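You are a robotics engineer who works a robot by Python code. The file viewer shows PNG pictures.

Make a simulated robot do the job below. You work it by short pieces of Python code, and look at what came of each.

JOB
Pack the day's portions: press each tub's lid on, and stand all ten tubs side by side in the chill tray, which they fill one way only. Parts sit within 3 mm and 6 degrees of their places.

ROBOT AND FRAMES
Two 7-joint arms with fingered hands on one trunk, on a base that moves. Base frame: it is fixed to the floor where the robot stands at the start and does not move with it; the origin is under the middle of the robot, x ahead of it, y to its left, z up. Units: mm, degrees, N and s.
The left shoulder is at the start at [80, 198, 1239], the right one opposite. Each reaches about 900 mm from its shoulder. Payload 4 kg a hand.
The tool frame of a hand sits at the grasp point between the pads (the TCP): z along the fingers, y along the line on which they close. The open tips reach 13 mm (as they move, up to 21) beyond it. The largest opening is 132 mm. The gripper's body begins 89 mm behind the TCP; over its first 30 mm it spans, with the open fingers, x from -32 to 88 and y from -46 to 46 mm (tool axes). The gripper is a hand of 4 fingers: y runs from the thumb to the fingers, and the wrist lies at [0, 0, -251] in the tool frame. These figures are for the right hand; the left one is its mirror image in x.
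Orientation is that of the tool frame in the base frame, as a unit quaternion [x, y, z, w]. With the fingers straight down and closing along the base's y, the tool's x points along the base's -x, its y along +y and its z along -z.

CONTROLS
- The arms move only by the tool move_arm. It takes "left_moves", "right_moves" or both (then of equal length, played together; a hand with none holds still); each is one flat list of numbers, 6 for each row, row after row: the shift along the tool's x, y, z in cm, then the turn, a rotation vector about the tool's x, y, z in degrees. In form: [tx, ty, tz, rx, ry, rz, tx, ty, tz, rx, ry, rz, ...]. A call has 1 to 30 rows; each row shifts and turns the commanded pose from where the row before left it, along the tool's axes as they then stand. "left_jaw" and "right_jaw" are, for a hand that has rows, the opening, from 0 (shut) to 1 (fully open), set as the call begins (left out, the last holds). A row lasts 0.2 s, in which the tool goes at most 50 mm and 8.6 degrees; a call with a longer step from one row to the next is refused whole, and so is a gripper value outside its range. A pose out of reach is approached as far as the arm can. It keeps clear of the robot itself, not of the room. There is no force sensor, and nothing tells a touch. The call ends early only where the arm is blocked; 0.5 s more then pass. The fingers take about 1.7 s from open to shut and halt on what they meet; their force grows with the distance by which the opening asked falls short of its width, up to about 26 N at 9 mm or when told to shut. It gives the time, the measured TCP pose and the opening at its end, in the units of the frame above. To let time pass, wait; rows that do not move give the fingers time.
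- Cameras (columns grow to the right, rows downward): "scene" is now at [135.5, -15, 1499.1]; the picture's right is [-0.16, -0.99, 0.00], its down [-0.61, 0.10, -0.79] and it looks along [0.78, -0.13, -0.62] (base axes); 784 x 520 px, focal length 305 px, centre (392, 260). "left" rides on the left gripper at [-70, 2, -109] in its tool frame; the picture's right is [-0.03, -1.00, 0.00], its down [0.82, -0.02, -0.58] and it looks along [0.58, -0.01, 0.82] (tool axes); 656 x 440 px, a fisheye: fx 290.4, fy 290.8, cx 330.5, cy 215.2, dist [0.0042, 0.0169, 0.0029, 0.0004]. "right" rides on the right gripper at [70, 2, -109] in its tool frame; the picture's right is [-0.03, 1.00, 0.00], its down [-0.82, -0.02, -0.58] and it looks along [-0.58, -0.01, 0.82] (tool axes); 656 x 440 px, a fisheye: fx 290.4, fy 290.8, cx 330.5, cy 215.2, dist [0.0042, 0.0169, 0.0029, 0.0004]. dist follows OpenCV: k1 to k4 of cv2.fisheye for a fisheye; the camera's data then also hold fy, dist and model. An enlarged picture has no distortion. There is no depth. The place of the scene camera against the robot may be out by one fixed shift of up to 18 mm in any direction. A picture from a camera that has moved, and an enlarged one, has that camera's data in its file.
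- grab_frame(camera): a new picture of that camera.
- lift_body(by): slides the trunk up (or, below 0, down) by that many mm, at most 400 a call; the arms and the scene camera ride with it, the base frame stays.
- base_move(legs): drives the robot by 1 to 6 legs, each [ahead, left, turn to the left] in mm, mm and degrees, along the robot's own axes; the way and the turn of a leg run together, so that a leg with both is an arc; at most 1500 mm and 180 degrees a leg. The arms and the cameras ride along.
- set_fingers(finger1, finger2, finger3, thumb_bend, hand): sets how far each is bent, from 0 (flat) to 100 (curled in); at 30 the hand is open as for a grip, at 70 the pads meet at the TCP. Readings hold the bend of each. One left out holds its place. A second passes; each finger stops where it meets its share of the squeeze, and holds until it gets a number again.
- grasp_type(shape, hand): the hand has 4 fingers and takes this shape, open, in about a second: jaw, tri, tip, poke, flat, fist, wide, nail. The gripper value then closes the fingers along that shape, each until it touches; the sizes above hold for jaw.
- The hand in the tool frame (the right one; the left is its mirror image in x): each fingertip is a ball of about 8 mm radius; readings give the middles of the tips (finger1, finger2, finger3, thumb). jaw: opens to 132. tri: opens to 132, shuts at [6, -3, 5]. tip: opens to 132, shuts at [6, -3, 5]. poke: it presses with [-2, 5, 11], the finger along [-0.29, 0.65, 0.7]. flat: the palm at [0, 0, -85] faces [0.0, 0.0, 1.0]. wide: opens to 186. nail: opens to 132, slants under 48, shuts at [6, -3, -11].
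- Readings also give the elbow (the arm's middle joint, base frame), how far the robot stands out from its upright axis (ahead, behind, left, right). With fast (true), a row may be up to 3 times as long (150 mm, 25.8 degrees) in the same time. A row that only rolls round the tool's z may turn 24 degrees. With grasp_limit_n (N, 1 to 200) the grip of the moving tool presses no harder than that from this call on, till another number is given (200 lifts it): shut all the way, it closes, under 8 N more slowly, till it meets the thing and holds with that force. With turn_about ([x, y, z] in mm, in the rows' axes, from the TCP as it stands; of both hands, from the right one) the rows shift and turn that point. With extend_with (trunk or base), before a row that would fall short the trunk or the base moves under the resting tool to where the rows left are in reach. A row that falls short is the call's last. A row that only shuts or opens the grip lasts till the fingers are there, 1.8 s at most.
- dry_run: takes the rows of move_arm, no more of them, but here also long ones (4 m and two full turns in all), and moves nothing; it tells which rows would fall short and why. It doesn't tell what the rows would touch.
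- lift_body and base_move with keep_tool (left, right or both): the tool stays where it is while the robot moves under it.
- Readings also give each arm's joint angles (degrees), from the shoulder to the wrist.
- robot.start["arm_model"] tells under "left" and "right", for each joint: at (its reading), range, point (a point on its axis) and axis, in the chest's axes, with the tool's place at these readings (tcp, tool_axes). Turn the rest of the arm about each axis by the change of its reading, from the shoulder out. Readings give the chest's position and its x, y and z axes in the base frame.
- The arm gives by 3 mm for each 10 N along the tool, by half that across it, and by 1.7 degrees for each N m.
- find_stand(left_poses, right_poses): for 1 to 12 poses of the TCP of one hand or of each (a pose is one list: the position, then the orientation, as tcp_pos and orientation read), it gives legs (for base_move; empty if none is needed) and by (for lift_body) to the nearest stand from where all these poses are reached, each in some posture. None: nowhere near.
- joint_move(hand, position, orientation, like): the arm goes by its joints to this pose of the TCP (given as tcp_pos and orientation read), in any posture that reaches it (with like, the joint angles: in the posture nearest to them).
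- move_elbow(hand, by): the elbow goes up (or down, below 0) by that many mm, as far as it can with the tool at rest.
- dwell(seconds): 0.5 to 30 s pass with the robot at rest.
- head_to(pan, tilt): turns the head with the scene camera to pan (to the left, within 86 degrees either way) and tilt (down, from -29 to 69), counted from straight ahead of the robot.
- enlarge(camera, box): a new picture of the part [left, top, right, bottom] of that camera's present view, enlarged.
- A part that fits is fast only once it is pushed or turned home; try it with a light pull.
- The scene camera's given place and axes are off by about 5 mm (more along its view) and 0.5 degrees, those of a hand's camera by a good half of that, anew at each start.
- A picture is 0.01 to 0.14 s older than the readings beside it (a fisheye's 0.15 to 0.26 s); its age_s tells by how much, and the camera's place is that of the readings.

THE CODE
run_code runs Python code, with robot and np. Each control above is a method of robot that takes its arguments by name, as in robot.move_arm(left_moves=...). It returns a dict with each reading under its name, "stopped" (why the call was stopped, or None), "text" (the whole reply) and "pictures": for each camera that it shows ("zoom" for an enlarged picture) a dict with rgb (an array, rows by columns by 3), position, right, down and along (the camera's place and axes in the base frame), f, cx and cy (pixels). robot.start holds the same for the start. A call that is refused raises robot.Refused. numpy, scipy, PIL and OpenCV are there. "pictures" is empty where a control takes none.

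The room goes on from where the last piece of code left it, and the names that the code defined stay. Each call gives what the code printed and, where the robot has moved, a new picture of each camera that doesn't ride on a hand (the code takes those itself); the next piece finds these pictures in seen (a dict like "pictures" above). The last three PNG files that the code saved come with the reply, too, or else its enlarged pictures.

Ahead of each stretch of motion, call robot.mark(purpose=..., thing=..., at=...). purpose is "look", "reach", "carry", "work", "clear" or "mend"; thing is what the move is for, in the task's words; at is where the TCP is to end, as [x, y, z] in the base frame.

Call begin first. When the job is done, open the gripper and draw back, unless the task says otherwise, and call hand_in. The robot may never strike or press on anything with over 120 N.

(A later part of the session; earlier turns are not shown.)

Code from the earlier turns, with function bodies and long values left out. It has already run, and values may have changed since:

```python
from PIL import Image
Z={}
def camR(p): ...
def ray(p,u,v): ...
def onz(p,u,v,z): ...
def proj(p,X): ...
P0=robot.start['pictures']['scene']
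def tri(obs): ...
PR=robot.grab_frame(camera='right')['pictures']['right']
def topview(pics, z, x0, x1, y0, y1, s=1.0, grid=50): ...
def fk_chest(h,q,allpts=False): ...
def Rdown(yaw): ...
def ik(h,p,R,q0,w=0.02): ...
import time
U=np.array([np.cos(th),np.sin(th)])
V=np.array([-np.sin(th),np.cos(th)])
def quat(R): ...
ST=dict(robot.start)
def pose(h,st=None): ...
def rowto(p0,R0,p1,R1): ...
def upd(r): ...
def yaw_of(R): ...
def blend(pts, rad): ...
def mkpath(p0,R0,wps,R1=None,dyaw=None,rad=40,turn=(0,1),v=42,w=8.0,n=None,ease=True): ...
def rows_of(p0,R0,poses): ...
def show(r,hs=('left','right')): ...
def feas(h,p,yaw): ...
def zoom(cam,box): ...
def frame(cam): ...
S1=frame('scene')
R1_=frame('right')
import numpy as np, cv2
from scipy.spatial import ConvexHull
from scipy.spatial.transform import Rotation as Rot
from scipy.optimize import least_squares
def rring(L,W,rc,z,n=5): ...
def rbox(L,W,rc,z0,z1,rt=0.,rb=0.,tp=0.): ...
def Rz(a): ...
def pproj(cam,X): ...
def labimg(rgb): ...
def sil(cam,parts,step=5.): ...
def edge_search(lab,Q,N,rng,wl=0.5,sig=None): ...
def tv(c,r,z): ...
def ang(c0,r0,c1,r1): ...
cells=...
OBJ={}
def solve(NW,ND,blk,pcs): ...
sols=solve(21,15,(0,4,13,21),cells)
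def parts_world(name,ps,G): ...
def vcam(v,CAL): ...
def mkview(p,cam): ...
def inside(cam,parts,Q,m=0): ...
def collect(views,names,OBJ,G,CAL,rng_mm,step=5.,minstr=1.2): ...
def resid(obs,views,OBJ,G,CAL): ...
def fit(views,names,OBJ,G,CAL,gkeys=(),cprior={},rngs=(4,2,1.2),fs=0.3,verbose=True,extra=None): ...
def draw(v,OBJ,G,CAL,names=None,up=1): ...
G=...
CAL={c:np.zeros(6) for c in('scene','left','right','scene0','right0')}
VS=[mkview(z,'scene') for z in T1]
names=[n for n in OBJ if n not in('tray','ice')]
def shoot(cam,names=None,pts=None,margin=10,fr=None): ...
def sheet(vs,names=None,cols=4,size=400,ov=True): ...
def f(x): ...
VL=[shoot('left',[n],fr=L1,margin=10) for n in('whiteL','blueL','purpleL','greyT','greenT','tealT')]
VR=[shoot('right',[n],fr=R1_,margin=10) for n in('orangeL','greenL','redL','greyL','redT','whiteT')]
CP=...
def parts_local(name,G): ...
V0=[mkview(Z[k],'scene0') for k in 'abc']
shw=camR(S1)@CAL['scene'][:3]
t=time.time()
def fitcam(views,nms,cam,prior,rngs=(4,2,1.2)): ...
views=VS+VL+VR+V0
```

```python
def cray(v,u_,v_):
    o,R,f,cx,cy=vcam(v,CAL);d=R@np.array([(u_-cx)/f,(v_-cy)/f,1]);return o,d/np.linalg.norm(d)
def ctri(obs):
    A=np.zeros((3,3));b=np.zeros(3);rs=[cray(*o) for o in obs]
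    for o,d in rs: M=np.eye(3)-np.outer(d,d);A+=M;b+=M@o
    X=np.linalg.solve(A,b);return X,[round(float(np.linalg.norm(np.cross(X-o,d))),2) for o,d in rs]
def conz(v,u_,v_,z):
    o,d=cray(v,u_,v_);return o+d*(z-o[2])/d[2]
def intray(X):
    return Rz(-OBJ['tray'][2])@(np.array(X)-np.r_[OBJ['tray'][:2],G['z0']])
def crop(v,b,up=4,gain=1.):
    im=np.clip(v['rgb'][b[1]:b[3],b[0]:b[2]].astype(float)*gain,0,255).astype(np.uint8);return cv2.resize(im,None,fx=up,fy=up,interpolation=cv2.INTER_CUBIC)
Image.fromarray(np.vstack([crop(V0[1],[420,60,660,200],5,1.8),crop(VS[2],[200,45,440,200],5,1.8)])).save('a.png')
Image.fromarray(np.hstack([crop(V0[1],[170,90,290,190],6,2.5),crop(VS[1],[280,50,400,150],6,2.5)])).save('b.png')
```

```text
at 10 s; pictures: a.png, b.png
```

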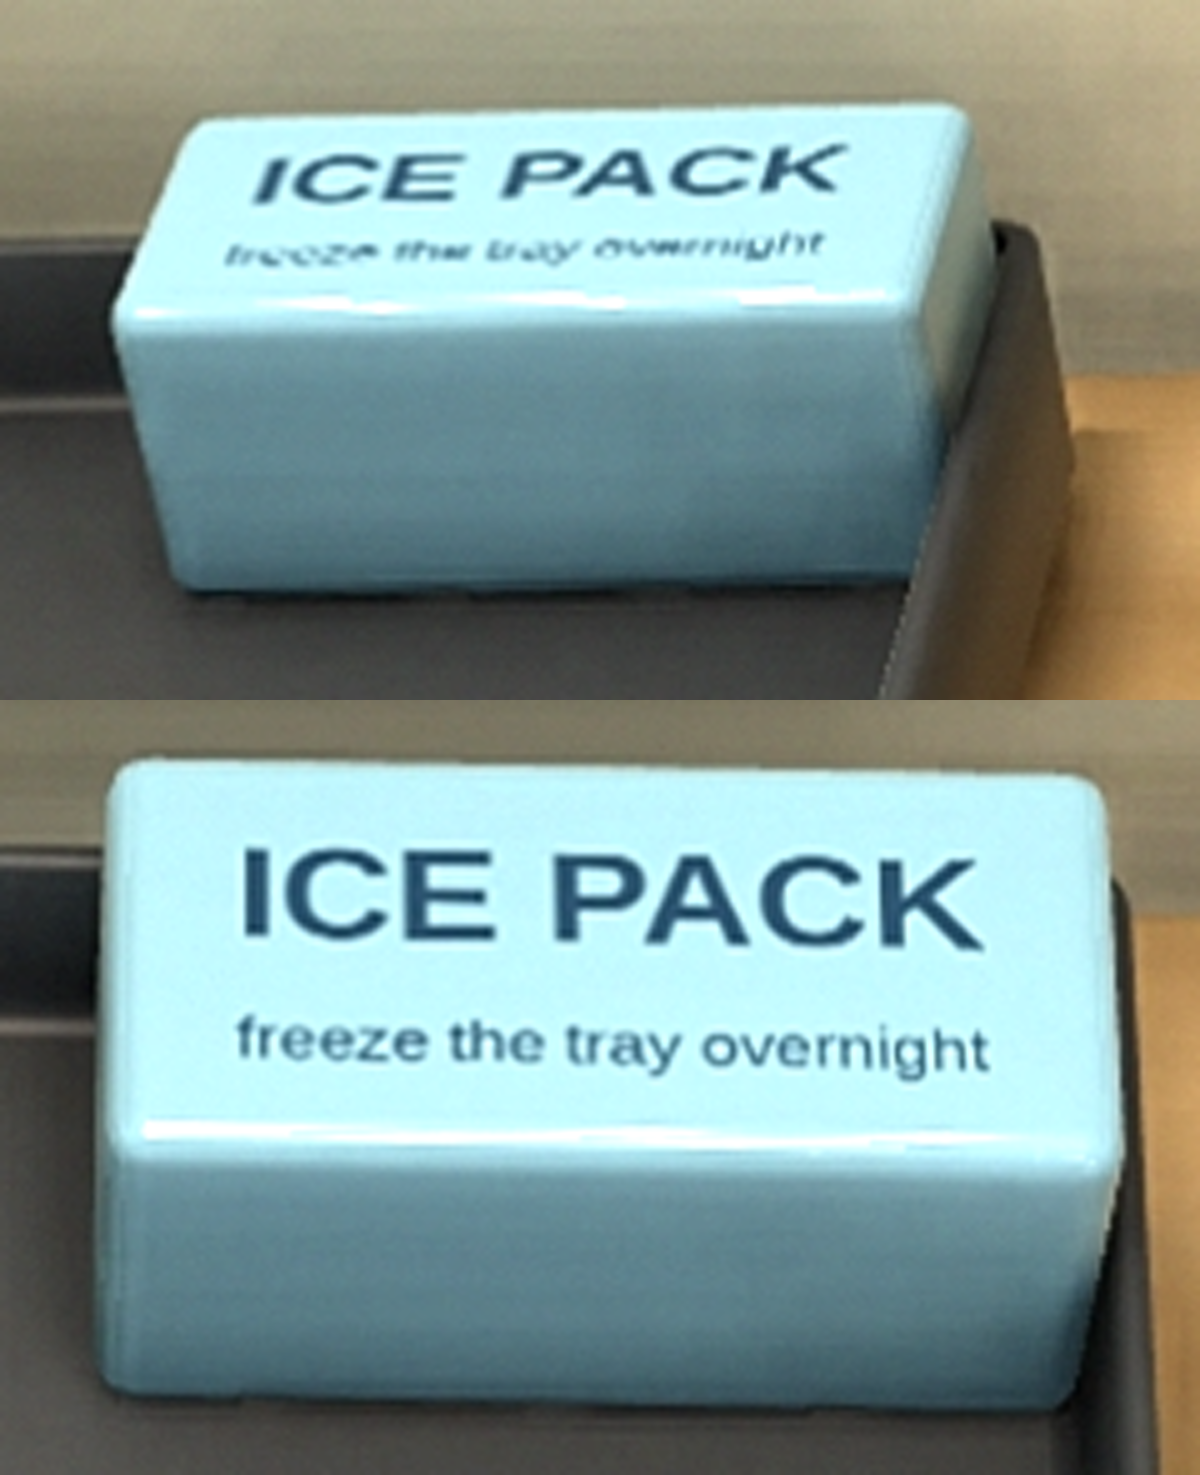

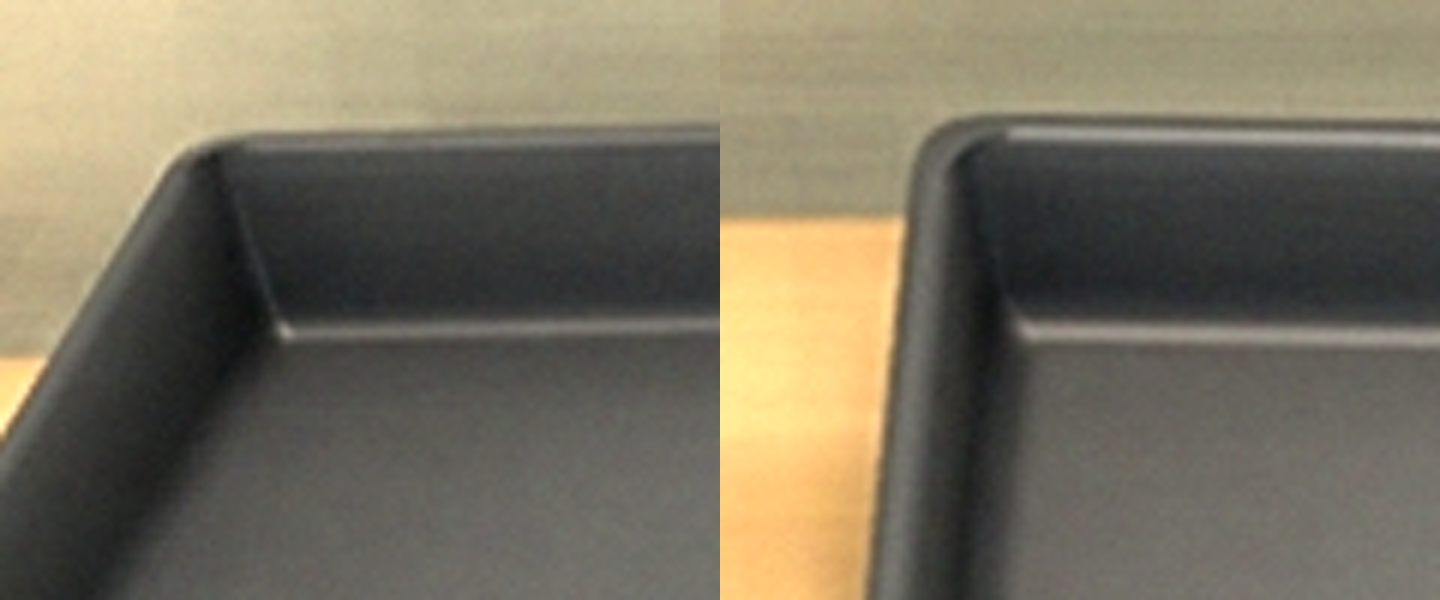

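```python
a=lambda c,r:(V0[1],420+c/5,60+r/5);b=lambda c,r:(VS[2],200+c/5,45+(r-700)/5)
for nm,p_,q_ in [('I bottom',(260,203),(256,936)),('K tip',(835,190),(980,948)),('t',(818,253),(982,1068)),('base L',(190,590),(120,1392))]:
    X,e=ctri([a(*p_),b(*q_)]);print(nm,intray(X),e)
X,e=ctri([(V0[1],170+287/6,90+334/6),(VS[1],280+(1025-720)/6,50+334/6)]);print('floor corner',intray(X),e)
def parts_local(name,G):
    if name in('tray','ice'):
        if name=='tray': return [rbox(G['tD'],G['tW'],G['trc'],0,G['tH'],1.5,1.,G.get('ttp',0))]
        return [rbox(G['iD'],G['iW'],G['irc'],G['tF'],G['iH'],G['irt'],0.5)]
    c=name[:-1];a,b=cells[c];L=a*G['p']-G['g'];W=b*G['p']-G['g']
    if name[-1]=='L': return [rbox(L,W,G['rc'],0,G['hl'],G['rt'],G['rbl'])]
    Lb,Wb=L-2*G['db'],W-2*G['db'];H=G['H'];hb=H-G['hn']
    body=rbox(Lb,Wb,G['rc'],0,hb,G['rs'],G['rb'],G['tp'])
    if name[-1]=='T': return [body,rbox(L-2*G['dn'],W-2*G['dn'],G['rcn'],hb-3,H,0.3,0.)]
    if name[-1]=='C': return [body,rbox(L,W,G['rc'],hb+G['gap'],hb+G['gap']+G['hl'],G['rt'],G['rbl'])]
G.update(tF=12.,irt=3.,irc=4.,iH=57.,iD=46.6,iW=94.6,tD=189.6)
OBJ['tray'][:2]+=1.5*U;OBJ['ice'][:2]=OBJ['tray'][:2]+(Rz(OBJ['tray'][2])@[66,-78,0])[:2]
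fit(VS+V0,['tray','ice'],OBJ,G,CAL,gkeys=['tD','tW','tH','iD','iW','iH','tF'],rngs=(3,1.5,1.))
print({k:round(float(v),2) for k,v in G.items()},OBJ['tray'],OBJ['ice'],intray(np.r_[OBJ['ice'][:2],G['z0']]))
Image.fromarray(sheet([V0[1],VS[1],VS[2],V0[2]],cols=2,size=784)).save('a.png')
print('table corners',[conz(VS[0],300,0,859)])
for c,r_ in [(165,110),(1504,247),(1435,920),(330,892)]:
    X=np.array([1320-r_/1.5,780-c/1.5,850.]);u_=proj(S1,X)[0];v=mkview(S1,'scene');Y=conz(v,u_[0],u_[1],859);print(Y,intray(Y))
```

```text
I bottom [ 67.775 -44.589  58.787] [0.1, 0.1]
K tip [  67.963 -112.852   58.737] [0.0, 0.0]
t [  54.645 -112.76    57.957] [0.12, 0.12]
base L [ 44.147 -33.25   19.167] [0.03, 0.03]
floor corner [ 88.806 123.683  17.809] [0.07, 0.07]
rng 3 n 1481 med 0.079 in.5 0.93
rng 1.5 n 1538 med 0.071 in.5 0.95
rng 1.0 n 1591 med 0.066 in.5 0.96
{'z0': 858.98, 'p': 12.02, 'g': 1.38, 'rc': 6.17, 'hl': 11.11, 'rt': 3.96, 'rbl': 0.5, 'db': -0.01, 'hb': 38.0, 'rs': 0.5, 'rb': 0.12, 'tp': 1.52, 'dn': 1.9, 'rcn': 5.06, 'H': 42.27, 'tD': 189.31, 'tW': 261.59, 'trc': 6.16, 'tH': 38.03, 'iD': 46.81, 'iW': 95.23, 'irc': 4.0, 'iH': 58.37, 'irt': 3.0, 'hn': 8.12, 'gap': 0.3, 'ttp': 0.0, 'tF': 18.92} [1059.523  224.352   -6.969] [1115.365  138.563   -6.99 ] [ 65.839 -78.38    0.   ]
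table corners [array([1268.413,  572.06 ,  859.   ])]
[1219.347  653.68   859.   ] [106.549 445.548   0.022]
[1128.985 -221.637  859.   ] [ 123.064 -434.266    0.022]
[ 688.886 -176.051  859.   ] [-319.313 -442.418    0.022]
[708.368 547.071 859.   ] [-387.719  277.725    0.022]
at 10 s; pictures: a.png
```

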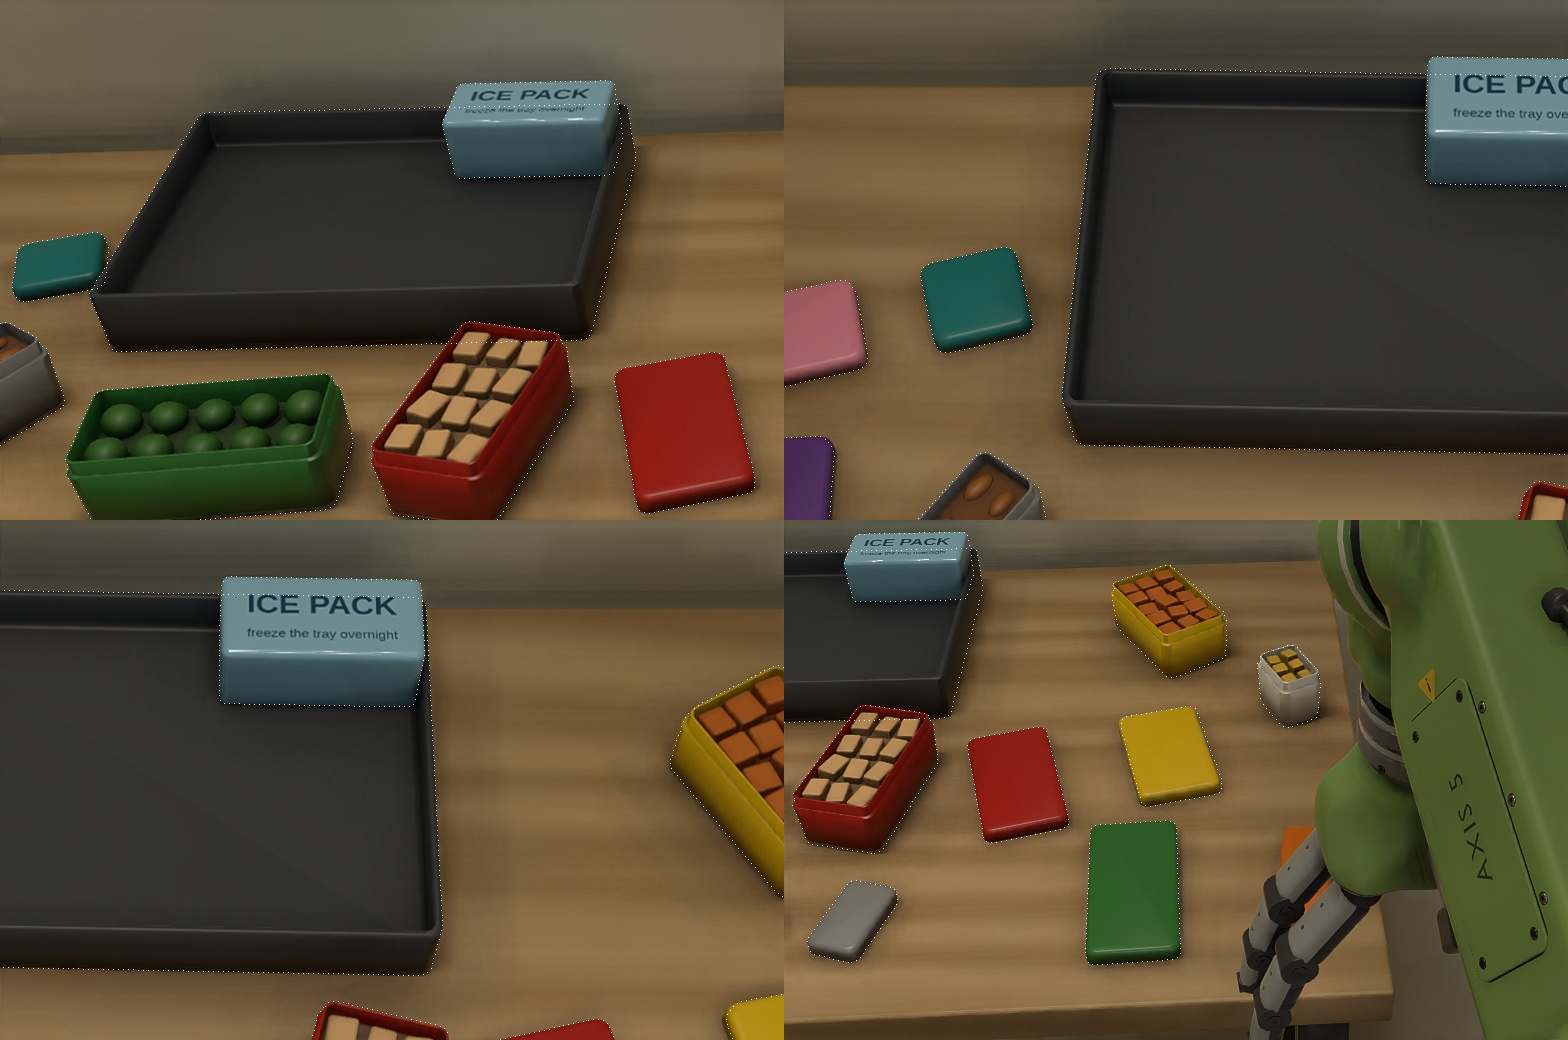

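```python
G['tF']=18.3
# finger outline in the plane of the near fingers, from the hand camera
def toolcam(h):
    sx=1 if h=='right' else -1
    return None
zl=mkview(zoom('right',[90,110,570,400]),'right');print(zl['f'],zl['cx'],zl['cy'])
pr,Rr=pose('right')
o,Rc,f,cx,cy=vcam(zl,CAL);print('cam in tool',Rr.T@(o-pr))
s=5;ys=np.arange(-100,100,1/s);zs=np.arange(-100,30,1/s);Y,Zz=np.meshgrid(ys,zs)
ims=[]
for xp in (18,):
    W=(np.c_[np.full(Y.size,xp),Y.ravel(),Zz.ravel()])@Rr.T+pr
    u=pproj((o,Rc,f,cx,cy),W).astype(np.float32)-0.5
    im=cv2.remap(np.ascontiguousarray(zl['rgb']),u[:,0].reshape(Y.shape),u[:,1].reshape(Y.shape),cv2.INTER_CUBIC)
    im=np.clip(im*1.8,0,255).astype(np.uint8)
    for y in range(-100,100,10): cv2.line(im,((y+100)*s,0),((y+100)*s,im.shape[0]),(90,90,200),1);cv2.putText(im,str(y),((y+100)*s+2,12),0,.4,(255,255,0))
    for z in range(-100,30,10): cv2.line(im,(0,(z+100)*s),(im.shape[1],(z+100)*s),(90,90,200),1);cv2.putText(im,str(z),(2,(z+100)*s-2),0,.4,(255,255,0))
    ims.append(im)
Image.fromarray(np.vstack(ims)).save('a.png')
zc=mkview(zoom('scene',[150,60,290,200]),'scene');Image.fromarray(np.clip(zc['rgb']*2.,0,255).astype(np.uint8)).save('b.png')
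Image.fromarray(np.clip(Z['a']['rgb']*2.,0,255).astype(np.uint8)).save('c.png')
```

```text
256.4 328.9 264.9
cam in tool [  69.601    1.596 -108.512]
at 10 s; pictures: a.png, b.png, c.png
```

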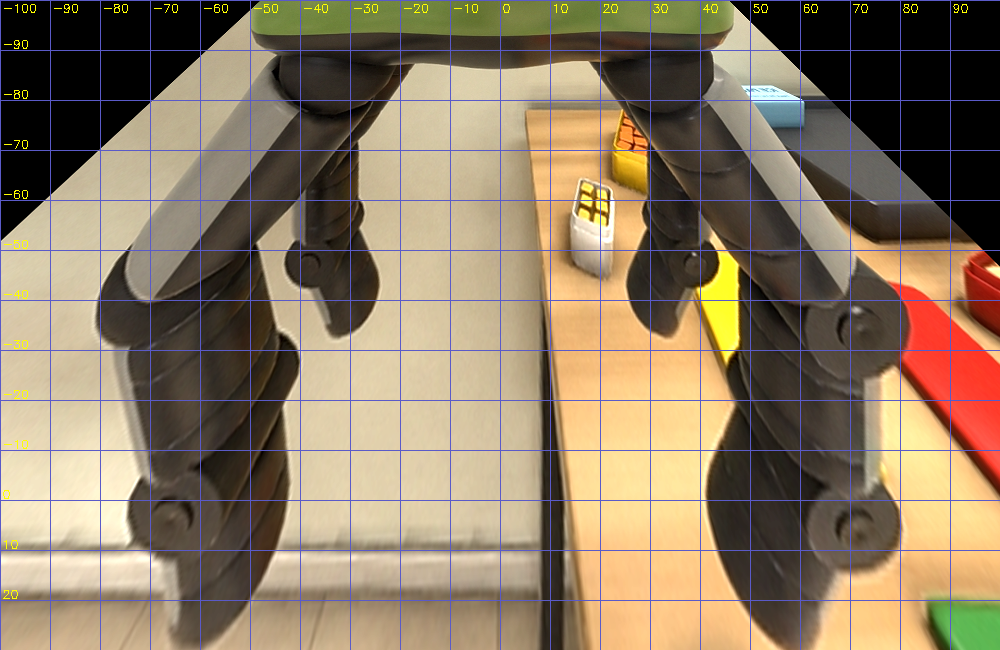

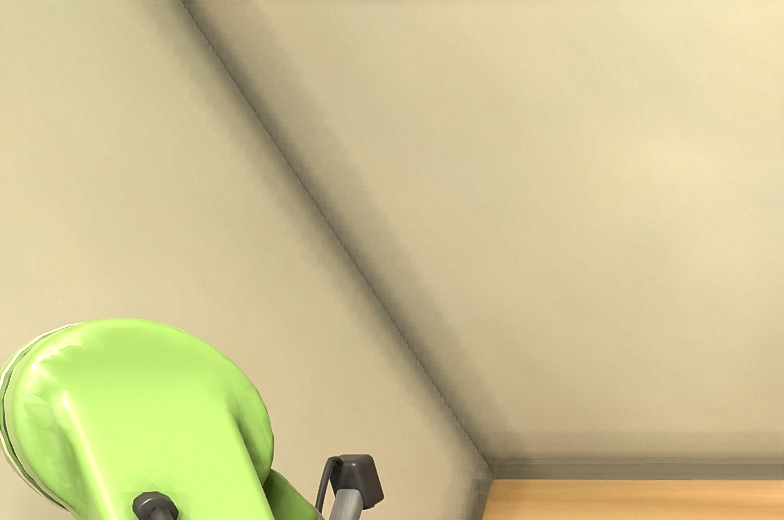

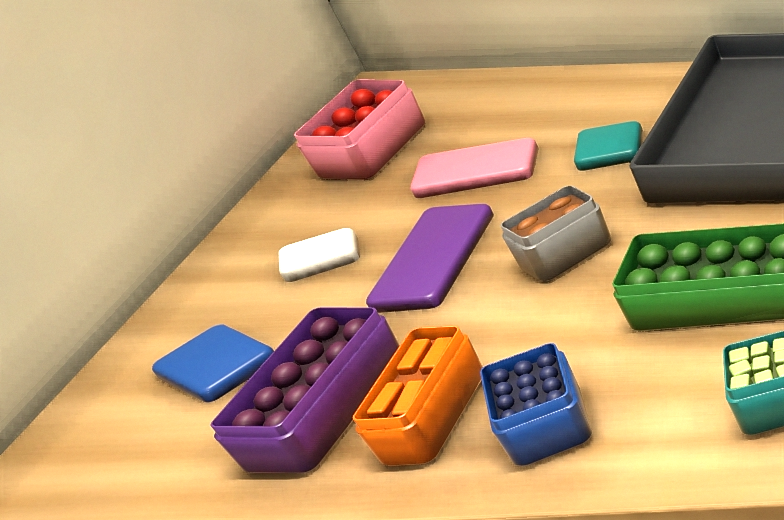

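```python
def vplane(v,p1,p2):
    o,d1=cray(v,*p1);_,d2=cray(v,*p2);n=np.cross(d1,d2);n/=np.linalg.norm(n);return n,o
n1,o1=vplane(zc,(185,0),(495,475));v0=mkview(P0,'scene0');n2,o2=vplane(v0,(46,0),(163,223))
print(n1,n2)
for z in (870,1100):
    xy=np.linalg.solve(np.array([n1[:2],n2[:2]]),[n1@o1-n1[2]*z,n2@o2-n2[2]*z]);print(xy,intray(np.r_[xy,z]))
n2,o2=vplane(V0[0],(328,0),(366,70));xy=np.linalg.solve(np.array([n1[:2],n2[:2]]),[n1@o1-n1[2]*880,n2@o2-n2[2]*880]);print(n2,xy,intray(np.r_[xy,880]))
zb=mkview(zoom('right',[200,110,400,210]),'right');Image.fromarray(zb['rgb']).save('a.png')
def inrob(X):
    c=np.array(ST['chest position']);A=np.array(ST['chest axes']);return A@(np.r_[X[:2],c[2]]-c)
for k,v in OBJ.items():
    q=inrob(v);print(f"{k:8s} x={q[0]:4.0f} y={q[1]:5.0f} yaw={v[2]+5.7:6.1f}  rL={np.hypot(q[0]-77,q[1]-196):4.0f} aL={np.degrees(np.arctan2(q[1]-196,q[0]-77)):4.0f}   rR={np.hypot(q[0]-77,q[1]+199):4.0f} aR={np.degrees(np.arctan2(q[1]+199,q[0]-77)):4.0f}")
```

```text
[-0.503  0.864  0.001] [-0.52   0.854  0.009]
[1029.856  538.412] [-67.555 308.14   11.022]
[1114.188  587.266] [ 10.225 366.865 241.022]
[-0.523  0.852 -0.005] [1235.436  658.14 ] [121.978 451.928  21.022]
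pinkL    x= 542 y=  274 yaw= 104.9  rL= 471 aL=   9   rR= 663 aR=  45
tealL    x= 565 y=  180 yaw=  15.5  rL= 488 aL=  -2   rR= 618 aR=  38
whiteL   x= 441 y=  340 yaw= 119.9  rL= 392 aL=  22   rR= 651 aR=  56
purpleL  x= 435 y=  259 yaw=   3.3  rL= 363 aL=  10   rR= 581 aR=  52
blueL    x= 333 y=  351 yaw=  60.9  rL= 299 aL=  31   rR= 606 aR=  65
redL     x= 399 y= -192 yaw=  13.3  rL= 504 aL= -50   rR= 322 aR=   1
yellowL  x= 424 y= -302 yaw=  11.7  rL= 607 aL= -55   rR= 362 aR= -17
greyL    x= 271 y= -101 yaw= -18.6  rL= 355 aL= -57   rR= 217 aR=  27
greenL   x= 288 y= -279 yaw=   1.5  rL= 520 aL= -66   rR= 225 aR= -21
orangeL  x= 293 y= -392 yaw=  -8.3  rL= 627 aL= -70   rR= 290 aR= -42
pinkT    x= 576 y=  369 yaw=  -5.5  rL= 528 aL=  19   rR= 756 aR=  49
greyT    x= 433 y=  164 yaw= -35.8  rL= 358 aL=  -5   rR= 509 aR=  46
purpleT  x= 289 y=  258 yaw=  -3.8  rL= 221 aL=  16   rR= 503 aR=  65
orangeT  x= 278 y=  187 yaw=   0.8  rL= 202 aL=  -3   rR= 435 aR=  62
blueT    x= 264 y=  111 yaw=  29.7  rL= 205 aL= -24   rR= 362 aR=  59
greenT   x= 379 y=   34 yaw=  93.1  rL= 343 aL= -28   rR= 382 aR=  38
tealT    x= 275 y=  -27 yaw=  18.5  rL= 298 aL= -48   rR= 263 aR=  41
redT     x= 393 y=  -92 yaw= -15.2  rL= 427 aL= -42   rR= 334 aR=  19
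yellowT  x= 576 y= -301 yaw=  30.4  rL= 705 aL= -45   rR= 509 aR= -12
whiteT   x= 480 y= -394 yaw=  24.7  rL= 714 aL= -56   rR= 448 aR= -26
tray     x= 580 y=   -4 yaw=  -1.3  rL= 541 aL= -22   rR= 540 aR=  21
ice      x= 644 y=  -83 yaw=  -1.3  rL= 632 aL= -26   rR= 579 aR=  12
at 10 s; pictures: a.png
```

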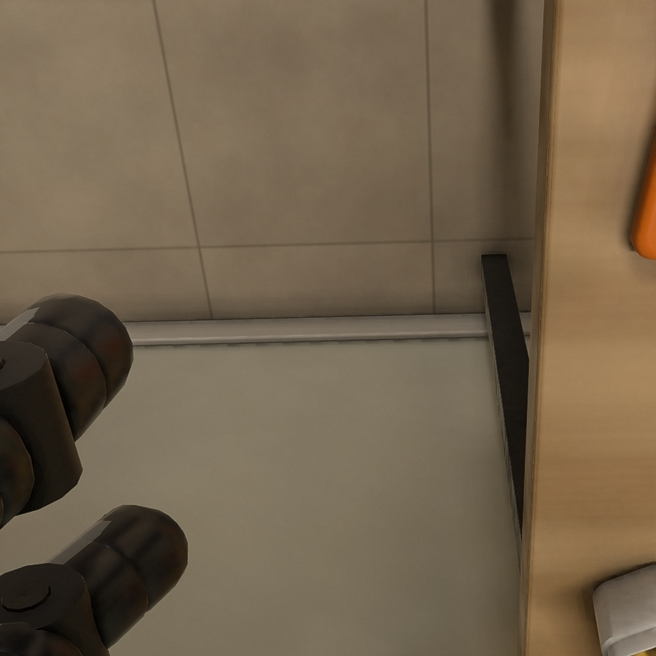

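```python
def intab(X):
    return Rz(5.9)@(np.array(X)-np.array([1219.35,653.68,859.]))   # from the table's back left corner
print('table back right',intab([1128.985,-221.637,859]))
for u_,v_ in [(150,320),(300,317),(470,313)]: print('skirt foot',intab(conz(zb,u_,v_,0)))
for h in (60,70,80,100): print('skirt top if',h,intab(conz(zb,300,343,h)))
zs_=mkview(zoom('scene',[540,255,670,341]),'scene');Image.fromarray(zs_['rgb']).save('a.png')
zl2=mkview(zoom('left',[230,230,400,380]),'left');Image.fromarray(zl2['rgb']).save('b.png')
```

```text
table back right [   0.09  -879.969    0.   ]
skirt foot [    8.701 -1313.23   -859.   ]
skirt foot [   10.04  -1106.781  -859.   ]
skirt foot [  10.686 -873.51  -859.   ]
skirt top if 60 [   21.668 -1100.645  -799.   ]
skirt top if 70 [   17.225 -1098.877  -789.   ]
skirt top if 80 [   12.782 -1097.109  -779.   ]
skirt top if 100 [    3.895 -1093.574  -759.   ]
at 10 s; pictures: a.png, b.png
```

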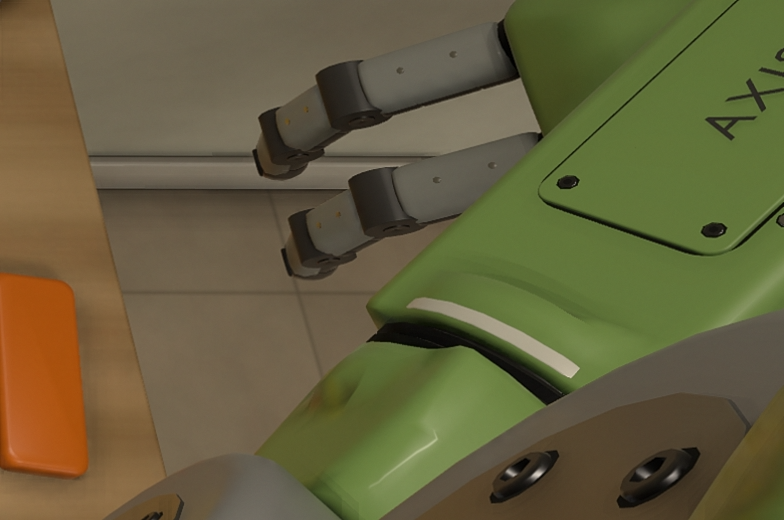

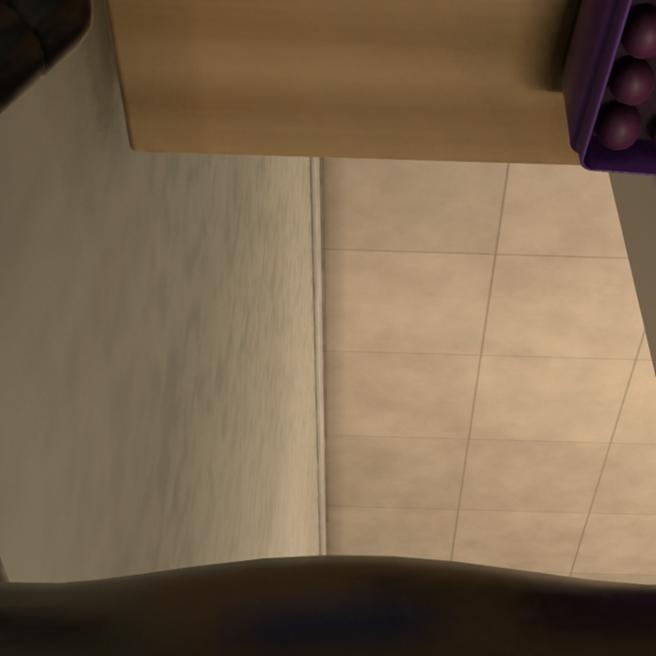

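```python
print('back foot',intab(conz(zs_,150,189,0)),[intab(conz(zs_,150,156,h))[0] for h in (50,60,70,80)])
print('left foot',intab(conz(zl2,323,170,0)),intab(conz(zl2,326,540,0)),'top',[intab(conz(zl2,310,170,h))[1] for h in (50,60,70)])
print('table front left',intab(conz(zl2,131,150,859)),intab(conz(zl2,108,0,859)))
print('corner if',[(g,intab(np.r_[np.linalg.solve(np.array([n1[:2],U]),[n1@o1-n1[2]*900,U@np.array([1219.35,653.68])+g]),859])) for g in (10,15,20,25)])
for n in ('pinkT','blueL','whiteL','purpleT','tray'): print(n,intab(np.r_[OBJ[n][:2],859]))
```

```text
back foot [   13.179 -1422.907  -859.   ] [np.float64(26.139867612369667), np.float64(22.091270747879946), np.float64(18.04267388339062), np.float64(13.994077018900901)]
left foot [-1402.269    -9.6    -859.   ] [-2659.851    -6.585  -859.   ] top [np.float64(7.138578516996473), np.float64(6.211880185292001), np.float64(5.285181853587689)]
table front left [-495.251   -0.434    0.   ] [-424.956   -1.335    0.   ]
corner if [(10, array([10.   ,  2.021,  0.   ])), (15, array([15.   ,  5.669,  0.   ])), (20, array([20.   ,  9.318,  0.   ])), (25, array([25.   , 12.966,  0.   ]))]
pinkT [-119.676  -70.754    0.   ]
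blueL [-362.41  -89.83    0.  ]
whiteL [-254.814  -99.702    0.   ]
purpleT [-406.899 -182.736    0.   ]
tray [-114.849 -443.482    0.   ]
at 10 s; pictures: none, as the robot has not moved
```

```python
SOL={k:(i,j,d,w) for k,i,j,d,w in sols[0]}
def slot(c):
    i,j,d,w=SOL[c];P=G['p'];x=P*(7.5-(i+d/2));y=P*(10.5-(j+w/2))
    q=OBJ['tray'][:2]+(Rz(OBJ['tray'][2])@[x,y,0])[:2]
    return np.r_[q,OBJ['tray'][2]+(0 if d>=w else 90)]
def near(a,ref,m=180): return a+m*round((ref-a)/m)
def dry(h,seq,st=None):
    p,R=pose(h,st);rows=[];y=yaw_of(R)
    for q,yw in seq:
        rows+=list(R.T@(np.array(q)-p)/10);R1=Rdown(yw)
        rv=Rot.from_matrix(R.T@R1).as_rotvec(degrees=True);rows+=list(rv);p,R=np.array(q,float),R1
    t=robot.dry_run(**{h+'_moves':[float(x) for x in rows]})['text']
    return ' | '.join(l[:330] for l in t.split('\n') if 'fingertips at' not in l)
def seq_for(c,y0,ya=None,yb=None):
    L,T,S=OBJ[c+'L'],OBJ[c+'T'],slot(c)
    a=near(L[2],y0);b=near(T[2],a if ya is None else ya);s=near(S[2],b if yb is None else yb)
    return [(np.r_[L[:2],930],a),(np.r_[L[:2],872],a),(np.r_[L[:2],930],a),(np.r_[T[:2],930],b),(np.r_[T[:2],900],b),(np.r_[T[:2],962],b),(np.r_[S[:2],978],s),(np.r_[S[:2],922],s)],(round(a),round(b),round(s))
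for h,c,y0 in [('left','purple',-5),('left','blue',-110),('left','pink',-80),('left','teal',-5),('right','red',0),('right','green',0),('right','yellow',0),('right','grey',0),('right','orange',0)]:
    s,ys=seq_for(c,y0);print(h,c,ys,dry(h,s))
for n in ('orangeT','blueT','purpleT'):
    T=OBJ[n];print(n,dry('left',[(np.r_[T[:2]+60*U,945],-6),(np.r_[T[:2],930],-6),(np.r_[T[:2],900],-6),(np.r_[T[:2],962],-6)]))
```

```text
left purple (-2, -9, -97) left hand would fall short: row 4, 7, 8 (row 4: the arm would meet the robot's body; short by 33.0 mm and 2.0 degrees; another posture of the arm reaches the last pose; with extend_with the robot looks for a place from which the rows are in reach)
left blue (-125, -156, -187) every row is in reach
left pink (-81, -11, -7) every row is in reach
left teal (10, 13, -7) left hand would fall short: row 4, 5, 6, 7 (row 4: joint 3, 7 at its end (1 is at the shoulder); short by 124.0 mm and 2.0 degrees; another posture of the arm reaches the last pose; with extend_with the robot looks for a place from which the rows are in reach)
right red (8, -21, -97) every row is in reach
right green (-4, -93, -7) every row is in reach
right yellow (6, 25, 83) every row is in reach
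right grey (-24, -41, -97) right hand would fall short: row 1 (row 1: the arm would meet the robot's body; short by 270.0 mm and 13.0 degrees; another posture of the arm reaches the last pose; with extend_with the robot looks for a place from which the rows are in reach)
right orange (-14, -5, -7) every row is in reach
orangeT every row is in reach
blueT every row is in reach
purpleT left hand would fall short: row 2 (row 2: the arm would meet the robot's body; short by 50.0 mm and 0.0 degrees; another posture of the arm reaches the last pose; with extend_with the robot looks for a place from which the rows are in reach)
at 10 s; pictures: scene
```

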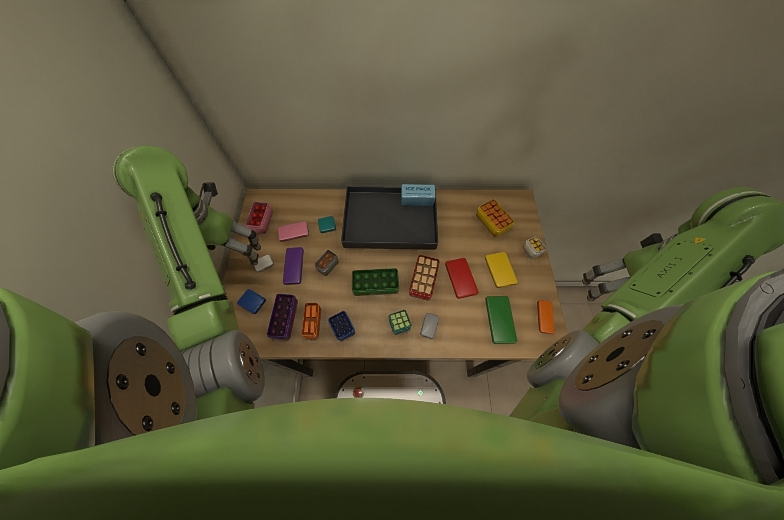

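```python
def tool_pt(p,st,h,u_,v_,xp):
    pp,RR=pose(h,st);o=RR.T@(np.array(p['position'])-pp);d=RR.T@ray(p,u_,v_);return o+d*(xp-o[0])/d[0]
for nm,(u_,v_) in dict(midR=(529,207),distR=(505,165)).items(): print('132',nm,tool_pt(PR,robot.start,'right',u_,v_,27))
for nm,(u_,v_) in dict(midR=(528,208),distR=(482,163)).items(): print('84',nm,tool_pt(R1_,ST,'right',u_,v_,27))
Image.fromarray(np.hstack([cv2.resize(np.clip(p['rgb'][120:400,400:600]*2.,0,255).astype(np.uint8),None,fx=4,fy=4,interpolation=cv2.INTER_CUBIC) for p in (PR,R1_)])).save('a.png')
```

```text
132 midR [ 27.     62.134 -47.662]
132 distR [ 27.    69.54 -18.82]
84 midR [ 27.     60.957 -46.155]
84 distR [ 27.     58.943 -14.985]
at 10 s; pictures: a.png
```

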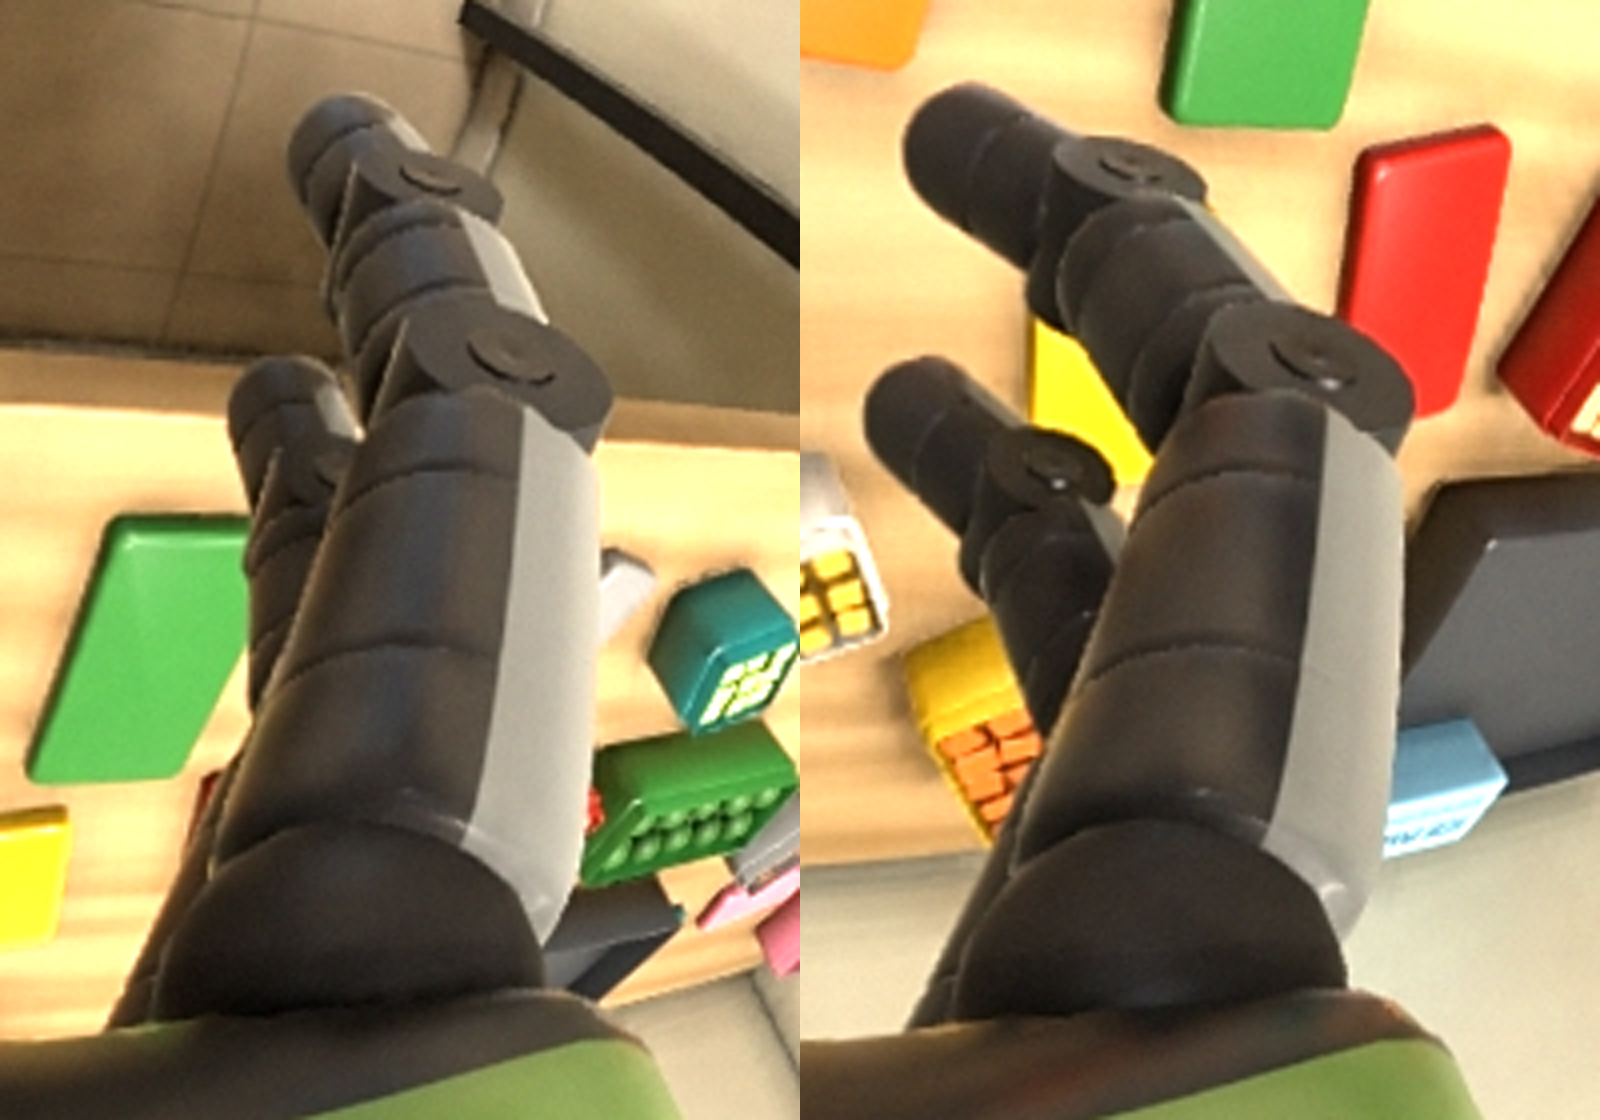

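```python
lib3=r'''
from scipy.optimize import fsolve
def vecT(ps):
    ps=np.r_[ps,np.zeros(6-len(ps))]
    return Rot.from_rotvec(np.radians([ps[4],ps[5],0])).as_matrix()@Rz(ps[2]),np.array([ps[0],ps[1],G['z0']+ps[3]])
def Tvec(R,t):
    z=R[:,2];ax=np.cross([0,0,1.],z);s=np.linalg.norm(ax);rv=ax/max(s,1e-12)*np.arctan2(s,z[2])
    R2=Rot.from_rotvec(-rv).as_matrix()@R
    return np.r_[t[:2],np.degrees(np.arctan2(R2[1,0],R2[0,0])),t[2]-G['z0'],np.degrees(rv[:2])]
def parts_world(name,ps,G_):
    R,t=vecT(ps);t[2]+=G_['z0']-G['z0'];return [P@R.T+t for P in parts_local(name,G_)]
def finger_chain(yt,zt=5.):
    def e(x):
        a=np.array([x[0],x[0]-x[1],x[0]-1.45*x[1]]);L=np.array([50,31,22.])
        return [30+L@np.sin(a)-yt,-85+L@np.cos(a)-zt]
    x=fsolve(e,[0.6,0.7]);a=np.array([x[0],x[0]-x[1],x[0]-1.45*x[1]]);L=np.array([50,31,22.])
    return np.c_[30+np.r_[0,np.cumsum(L*np.sin(a))],-85+np.r_[0,np.cumsum(L*np.cos(a))]]
def hand_balls(tips,n=6):
    B=[]
    for x,y,z in tips:
        c=finger_chain(abs(y),z);rr=[13,11,10,8.2]
        for i in range(3):
            for t in np.linspace(0,1,n+2*(i==0)*2): q=c[i]*(1-t)+c[i+1]*t;B.append([x,np.sign(y)*q[0],q[1],rr[i]*(1-t)+rr[i+1]*t])
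    return np.array(B)
def tips_for(w): y=w/2+8;return [[18,y,5],[-18,y,5],[-18,-y,5],[18,-y,5]]
def body_balls(h):
    B=[[x,y,z,20] for x in(-16,16) for y in(-28,-10,10,28) for z in(-107,-125)]
    B+=[[0,0,z,46] for z in(-150,-180,-210,-250)]
    return np.array(B,float)
def robot_balls(st,skip_body=None):
    out=[];c=np.array(st['chest position']);A=np.array(st['chest axes']).T
    for h in('left','right'):
        p,R=pose(h,st);B=hand_balls(st[h+'_fingertips'])
        if h==skip_body: B=np.vstack([B,body_balls(h)[:16]])
        else:
            B=np.vstack([B,body_balls(h),[[70 if h=='right' else -70,0,-118,28],[45 if h=='right' else -45,0,-135,22]]])
            _,_,P=fk_chest(h,st[h+'_joint angles'],True);P=P@A.T+c
            for i in range(1,5): out+=[np.r_[q,66] for q in np.linspace(P[i],P[i+1],7)]
        out+=list(np.c_[B[:,:3]@R.T+p,B[:,3]])
    return np.array(out)
def solids(n,ps):
    if n=='tray':
        R,t=vecT(ps);D,W,H=G['tD']/2,G['tW']/2,G['tH'];o=[]
        for x0,x1,y0,y1,z1 in[(D-4,D,-W,W,H),(-D,4-D,-W,W,H),(-D,D,W-4,W,H),(-D,D,-W,4-W,H),(-D,D,-W,W,G['tF']-1.5)]:
            o.append(np.array([[x,y,z] for x in(x0,x1) for y in(y0,y1) for z in(0,z1)])@R.T+t)
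        return o
    return parts_world(n,ps,G)
def hull_eq(P): return np.unique(np.round(ConvexHull(P).equations,5),axis=0)
def seg_hit(o,X,E,m=0.):
    D=X-o;L=np.linalg.norm(D,axis=1,keepdims=True);a=E[:,:3]@o+E[:,3]-m;b=D@E[:,:3].T
    with np.errstate(divide='ignore',invalid='ignore'): t=-a/b
    t0=np.where(b<0,t,-np.inf).max(1);t1=np.where(b>0,t,np.inf).min(1)
    return (t0<t1)&(t0<1-1.0/L[:,0])&(t1>0)
def ball_hit(o,X,B,m=0.):
    D=X-o;L=np.linalg.norm(D,axis=1);d=D/L[:,None];C=B[:,:3]-o;t=d@C.T
    return (((C**2).sum(1)[None]-t**2<(B[:,3]+m)**2)&(t>0)&(t<L[:,None]+B[:,3])).any(1)
def visible(o,X,n,EQ,balls,m=0.5):
    ok=np.ones(len(X),bool)
    for k,Es in EQ.items():
        if k!=n:
            for E in Es: ok&=~seg_hit(o,X,E,m)
    if balls is not None: ok&=~ball_hit(o,X,balls,2.0)
    return ok
def collect(views,names,OBJ,G,CAL,rng_mm,step=5.,minstr=1.2):
    out=[];PW={n:parts_world(n,OBJ[n],G) for n in names};EQ={n:[hull_eq(P) for P in solids(n,OBJ[n])] for n in OBJ}
    for vi,v in enumerate(views):
        cam=vcam(v,CAL);h,w=v['rgb'].shape[:2]
        for n in names:
            if 'only' in v and n not in v['only']: continue
            c=np.vstack(PW[n]);cc=(c-cam[0])@cam[1]
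            if cc[:,2].min()<10: continue
            u=pproj(cam,c)
            if u[:,0].max()<0 or u[:,0].min()>w or u[:,1].max()<0 or u[:,1].min()>h: continue
            sc=cam[2]/cc[:,2].mean()
            S,Q,N=sil(cam,PW[n],max(step,sc*1.5))
            if len(S)==0: continue
            st0=np.r_[0,np.cumsum([len(P) for P in PW[n]])];k=S[:,0].astype(int);I=st0[k]+S[:,1].astype(int);J=st0[k]+S[:,2].astype(int)
            t=S[:,3]/cc[J,2]/(S[:,3]/cc[J,2]+(1-S[:,3])/cc[I,2]);X=c[I]*(1-t[:,None])+c[J]*t[:,None]
            ok=(Q[:,0]>0)&(Q[:,0]<w)&(Q[:,1]>0)&(Q[:,1]<h)
            if ok.sum()<5: continue
            ok[ok]=visible(cam[0],X[ok],n,EQ,v.get('balls'))
            if ok.sum()<5: continue
            S,Q,N,X,I,J=S[ok],Q[ok],N[ok],X[ok],I[ok],J[ok];scs=cam[2]/((X-cam[0])@cam[1])[:,2]
            off,st,ok=edge_search(v['lab'],Q,N,max(2.,rng_mm*sc))
            ok&=st>minstr*min(1,2.3/sc)
            if ok.sum()>4: out.append(dict(vi=vi,n=n,S=S[ok],I=I[ok],J=J[ok],X=X[ok],E=(Q+N*off[:,None])[ok],N=N[ok],sc=scs[ok],off=(off/scs)[ok]))
    return out
def camT(v,d):
    return v['R0']@Rot.from_rotvec(np.radians(d[3:])).as_matrix(),v['position']+v['R0']@d[:3]
def fit2(views,use,free,key,csig,held=None,rngs=(4,2,1.),verbose=True,c0=None):
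    """free: name -> sigma(6); held: (name, Rrel, trel) to the camera"""
    c0=CAL[key].copy() if c0 is None else c0;fn=list(free);base={n:np.r_[OBJ[n],np.zeros(6-len(OBJ[n]))] for n in fn}
    def unpack(x):
        C2=dict(CAL);C2[key]=c0+x[:6]*csig;O2=dict(OBJ)
        if held:
            Rc,oc=camT(views[0],C2[key]);O2[held[0]]=hb=Tvec(Rc@held[1],oc+Rc@held[2])
        for i,n in enumerate(fn): O2[n]=(hb if held and n==held[0] else base[n])+x[6+6*i:12+6*i]*np.array(free[n])
        return O2,C2
    x=np.zeros(6+6*len(fn));x[:6]=(CAL[key]-c0)/csig
    for rg in rngs:
        O2,C2=unpack(x);OBJ.update(O2);CAL.update(C2);obs=collect(views,use,OBJ,G,CAL,rg)
        if not obs: print('no edges');return [],x
        def f(x):
            O2,C2=unpack(x);r=np.concatenate(resid(obs,views,O2,G,C2));s=max(.25,rg/4)
            return np.r_[np.sign(r)*s*np.sqrt(np.log1p((r/s)**2)),x*0.7]
        s=least_squares(lambda y:f(y-10),x+10,method='lm',xtol=1e-7,ftol=1e-5,max_nfev=12*len(x));x=s.x-10
    O2,C2=unpack(x);OBJ.update(O2);CAL.update(C2);rs=resid(obs,views,OBJ,G,CAL)
    if verbose:
        by={}
        for o,r in zip(obs,rs): by.setdefault(o['n'],[]).append(r)
        print('  fit',key,CAL[key]-c0,' '.join('%s:%d/%.2f'%(n,len(np.concatenate(r)),np.median(abs(np.concatenate(r)))) for n,r in by.items()))
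    return obs,x
def drawobs(views,obs,size=656,cols=3):
    ims=[]
    for vi,v in enumerate(views):
        im=np.clip(v['rgb'].astype(float)*1.3,0,255).astype(np.uint8)
        for o in obs:
            if o['vi']!=vi: continue
            u=pproj(vcam(v,CAL),np.vstack(parts_world(o['n'],OBJ[o['n']],G)));t=o['S'][:,3:4];q=u[o['I']]*(1-t)+u[o['J']]*t
            e=abs(((o['E']-q)*o['N']).sum(1)/o['sc'])
            for a,b in zip(q,e): cv2.circle(im,(int(a[0]),int(a[1])),1,(255,255,255) if b<0.4 else (255,0,255),-1)
        ims.append(cv2.resize(im,(size,int(size*im.shape[0]/im.shape[1])),interpolation=cv2.INTER_AREA))
    cols=min(cols,len(ims));H=max(i.shape[0] for i in ims);ims=[np.pad(i,((0,H-i.shape[0]),(0,0),(0,0))) for i in ims]
    while len(ims)%cols: ims.append(np.zeros_like(ims[0]))
    return np.vstack([np.hstack(ims[i:i+cols]) for i in range(0,len(ims),cols)])
def clearance(p,R,tips,skip=(),extra=None):
    B=hand_balls(tips);W=B[:,:3]@R.T+p;out=[]
    for n in OBJ:
        if n in skip or np.linalg.norm(OBJ[n][:2]-p[:2])>280: continue
        d=min(((W@E[:,:3].T+E[:,3]).max(1)-B[:,3]).min() for E in map(hull_eq,solids(n,OBJ[n])))
        if d<15: out.append((n,round(float(d),1)))
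    return out
'''
open('lib3.py','w').write(lib3);exec(lib3)
OBJ['ice']=np.r_[OBJ['tray'][:2]+(Rz(OBJ['tray'][2])@[66*12.02/12,-78*12.02/12,0])[:2],OBJ['tray'][2]]
for w in (132,84,58.6,46.6,34.6): print(w,finger_chain(w/2+8).round(1).tolist())
HB={}
for c in cells:
    for ax in(0,90):
        w=cells[c][1 if ax==0 else 0]*12-1.4
        if cells[c][0 if ax==0 else 1]<4: continue
        L,T=OBJ[c+'L'],OBJ[c+'T']
        print(c,'short' if ax==0 else 'long','lid',clearance(np.r_[L[:2],872.7],Rdown(L[2]+ax),tips_for(w+12),[c+'L']),'tub',clearance(np.r_[T[:2],900],Rdown(T[2]+ax),tips_for(w+6),[c+'T']))
```

```text
132 [[30.0, -85.0], [61.7, -46.4], [71.1, -16.8], [74.0, 5.0]]
84 [[30.0, -85.0], [61.3, -46.0], [58.9, -15.1], [50.0, 5.0]]
58.6 [[30.0, -85.0], [57.3, -43.1], [49.9, -13.0], [37.3, 5.0]]
46.6 [[30.0, -85.0], [54.7, -41.5], [45.2, -12.0], [31.3, 5.0]]
34.6 [[30.0, -85.0], [51.7, -39.9], [40.3, -11.1], [25.3, 5.0]]
green short lid [] tub []
green long lid [('yellowL', 4.1)] tub [('redT', 8.3)]
red short lid [('redT', -1.8)] tub [('greenT', 8.4)]
red long lid [] tub [('tray', 11.0)]
purple short lid [('whiteL', 6.9), ('greyT', 3.0)] tub [('orangeT', 2.6)]
purple long lid [('pinkL', 6.3), ('purpleT', 12.0)] tub []
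yellow short lid [] tub []
yellow long lid [('greenL', 4.3)] tub []
pink short lid [('purpleL', 2.9)] tub []
pink long lid [('tealL', 8.5), ('pinkT', 0.1)] tub []
orange short lid [] tub [('purpleT', 1.8), ('blueT', 3.0)]
blue short lid [] tub [('orangeT', 4.3)]
blue long lid [('purpleT', 4.2)] tub [('orangeT', 12.0)]
grey short lid [('tealT', -12.8)] tub []
teal short lid [('pinkL', 5.7), ('tray', -12.1)] tub []
teal long lid [('tray', 7.8)] tub []
white short lid [] tub []
at 10 s; pictures: none, as the robot has not moved
```

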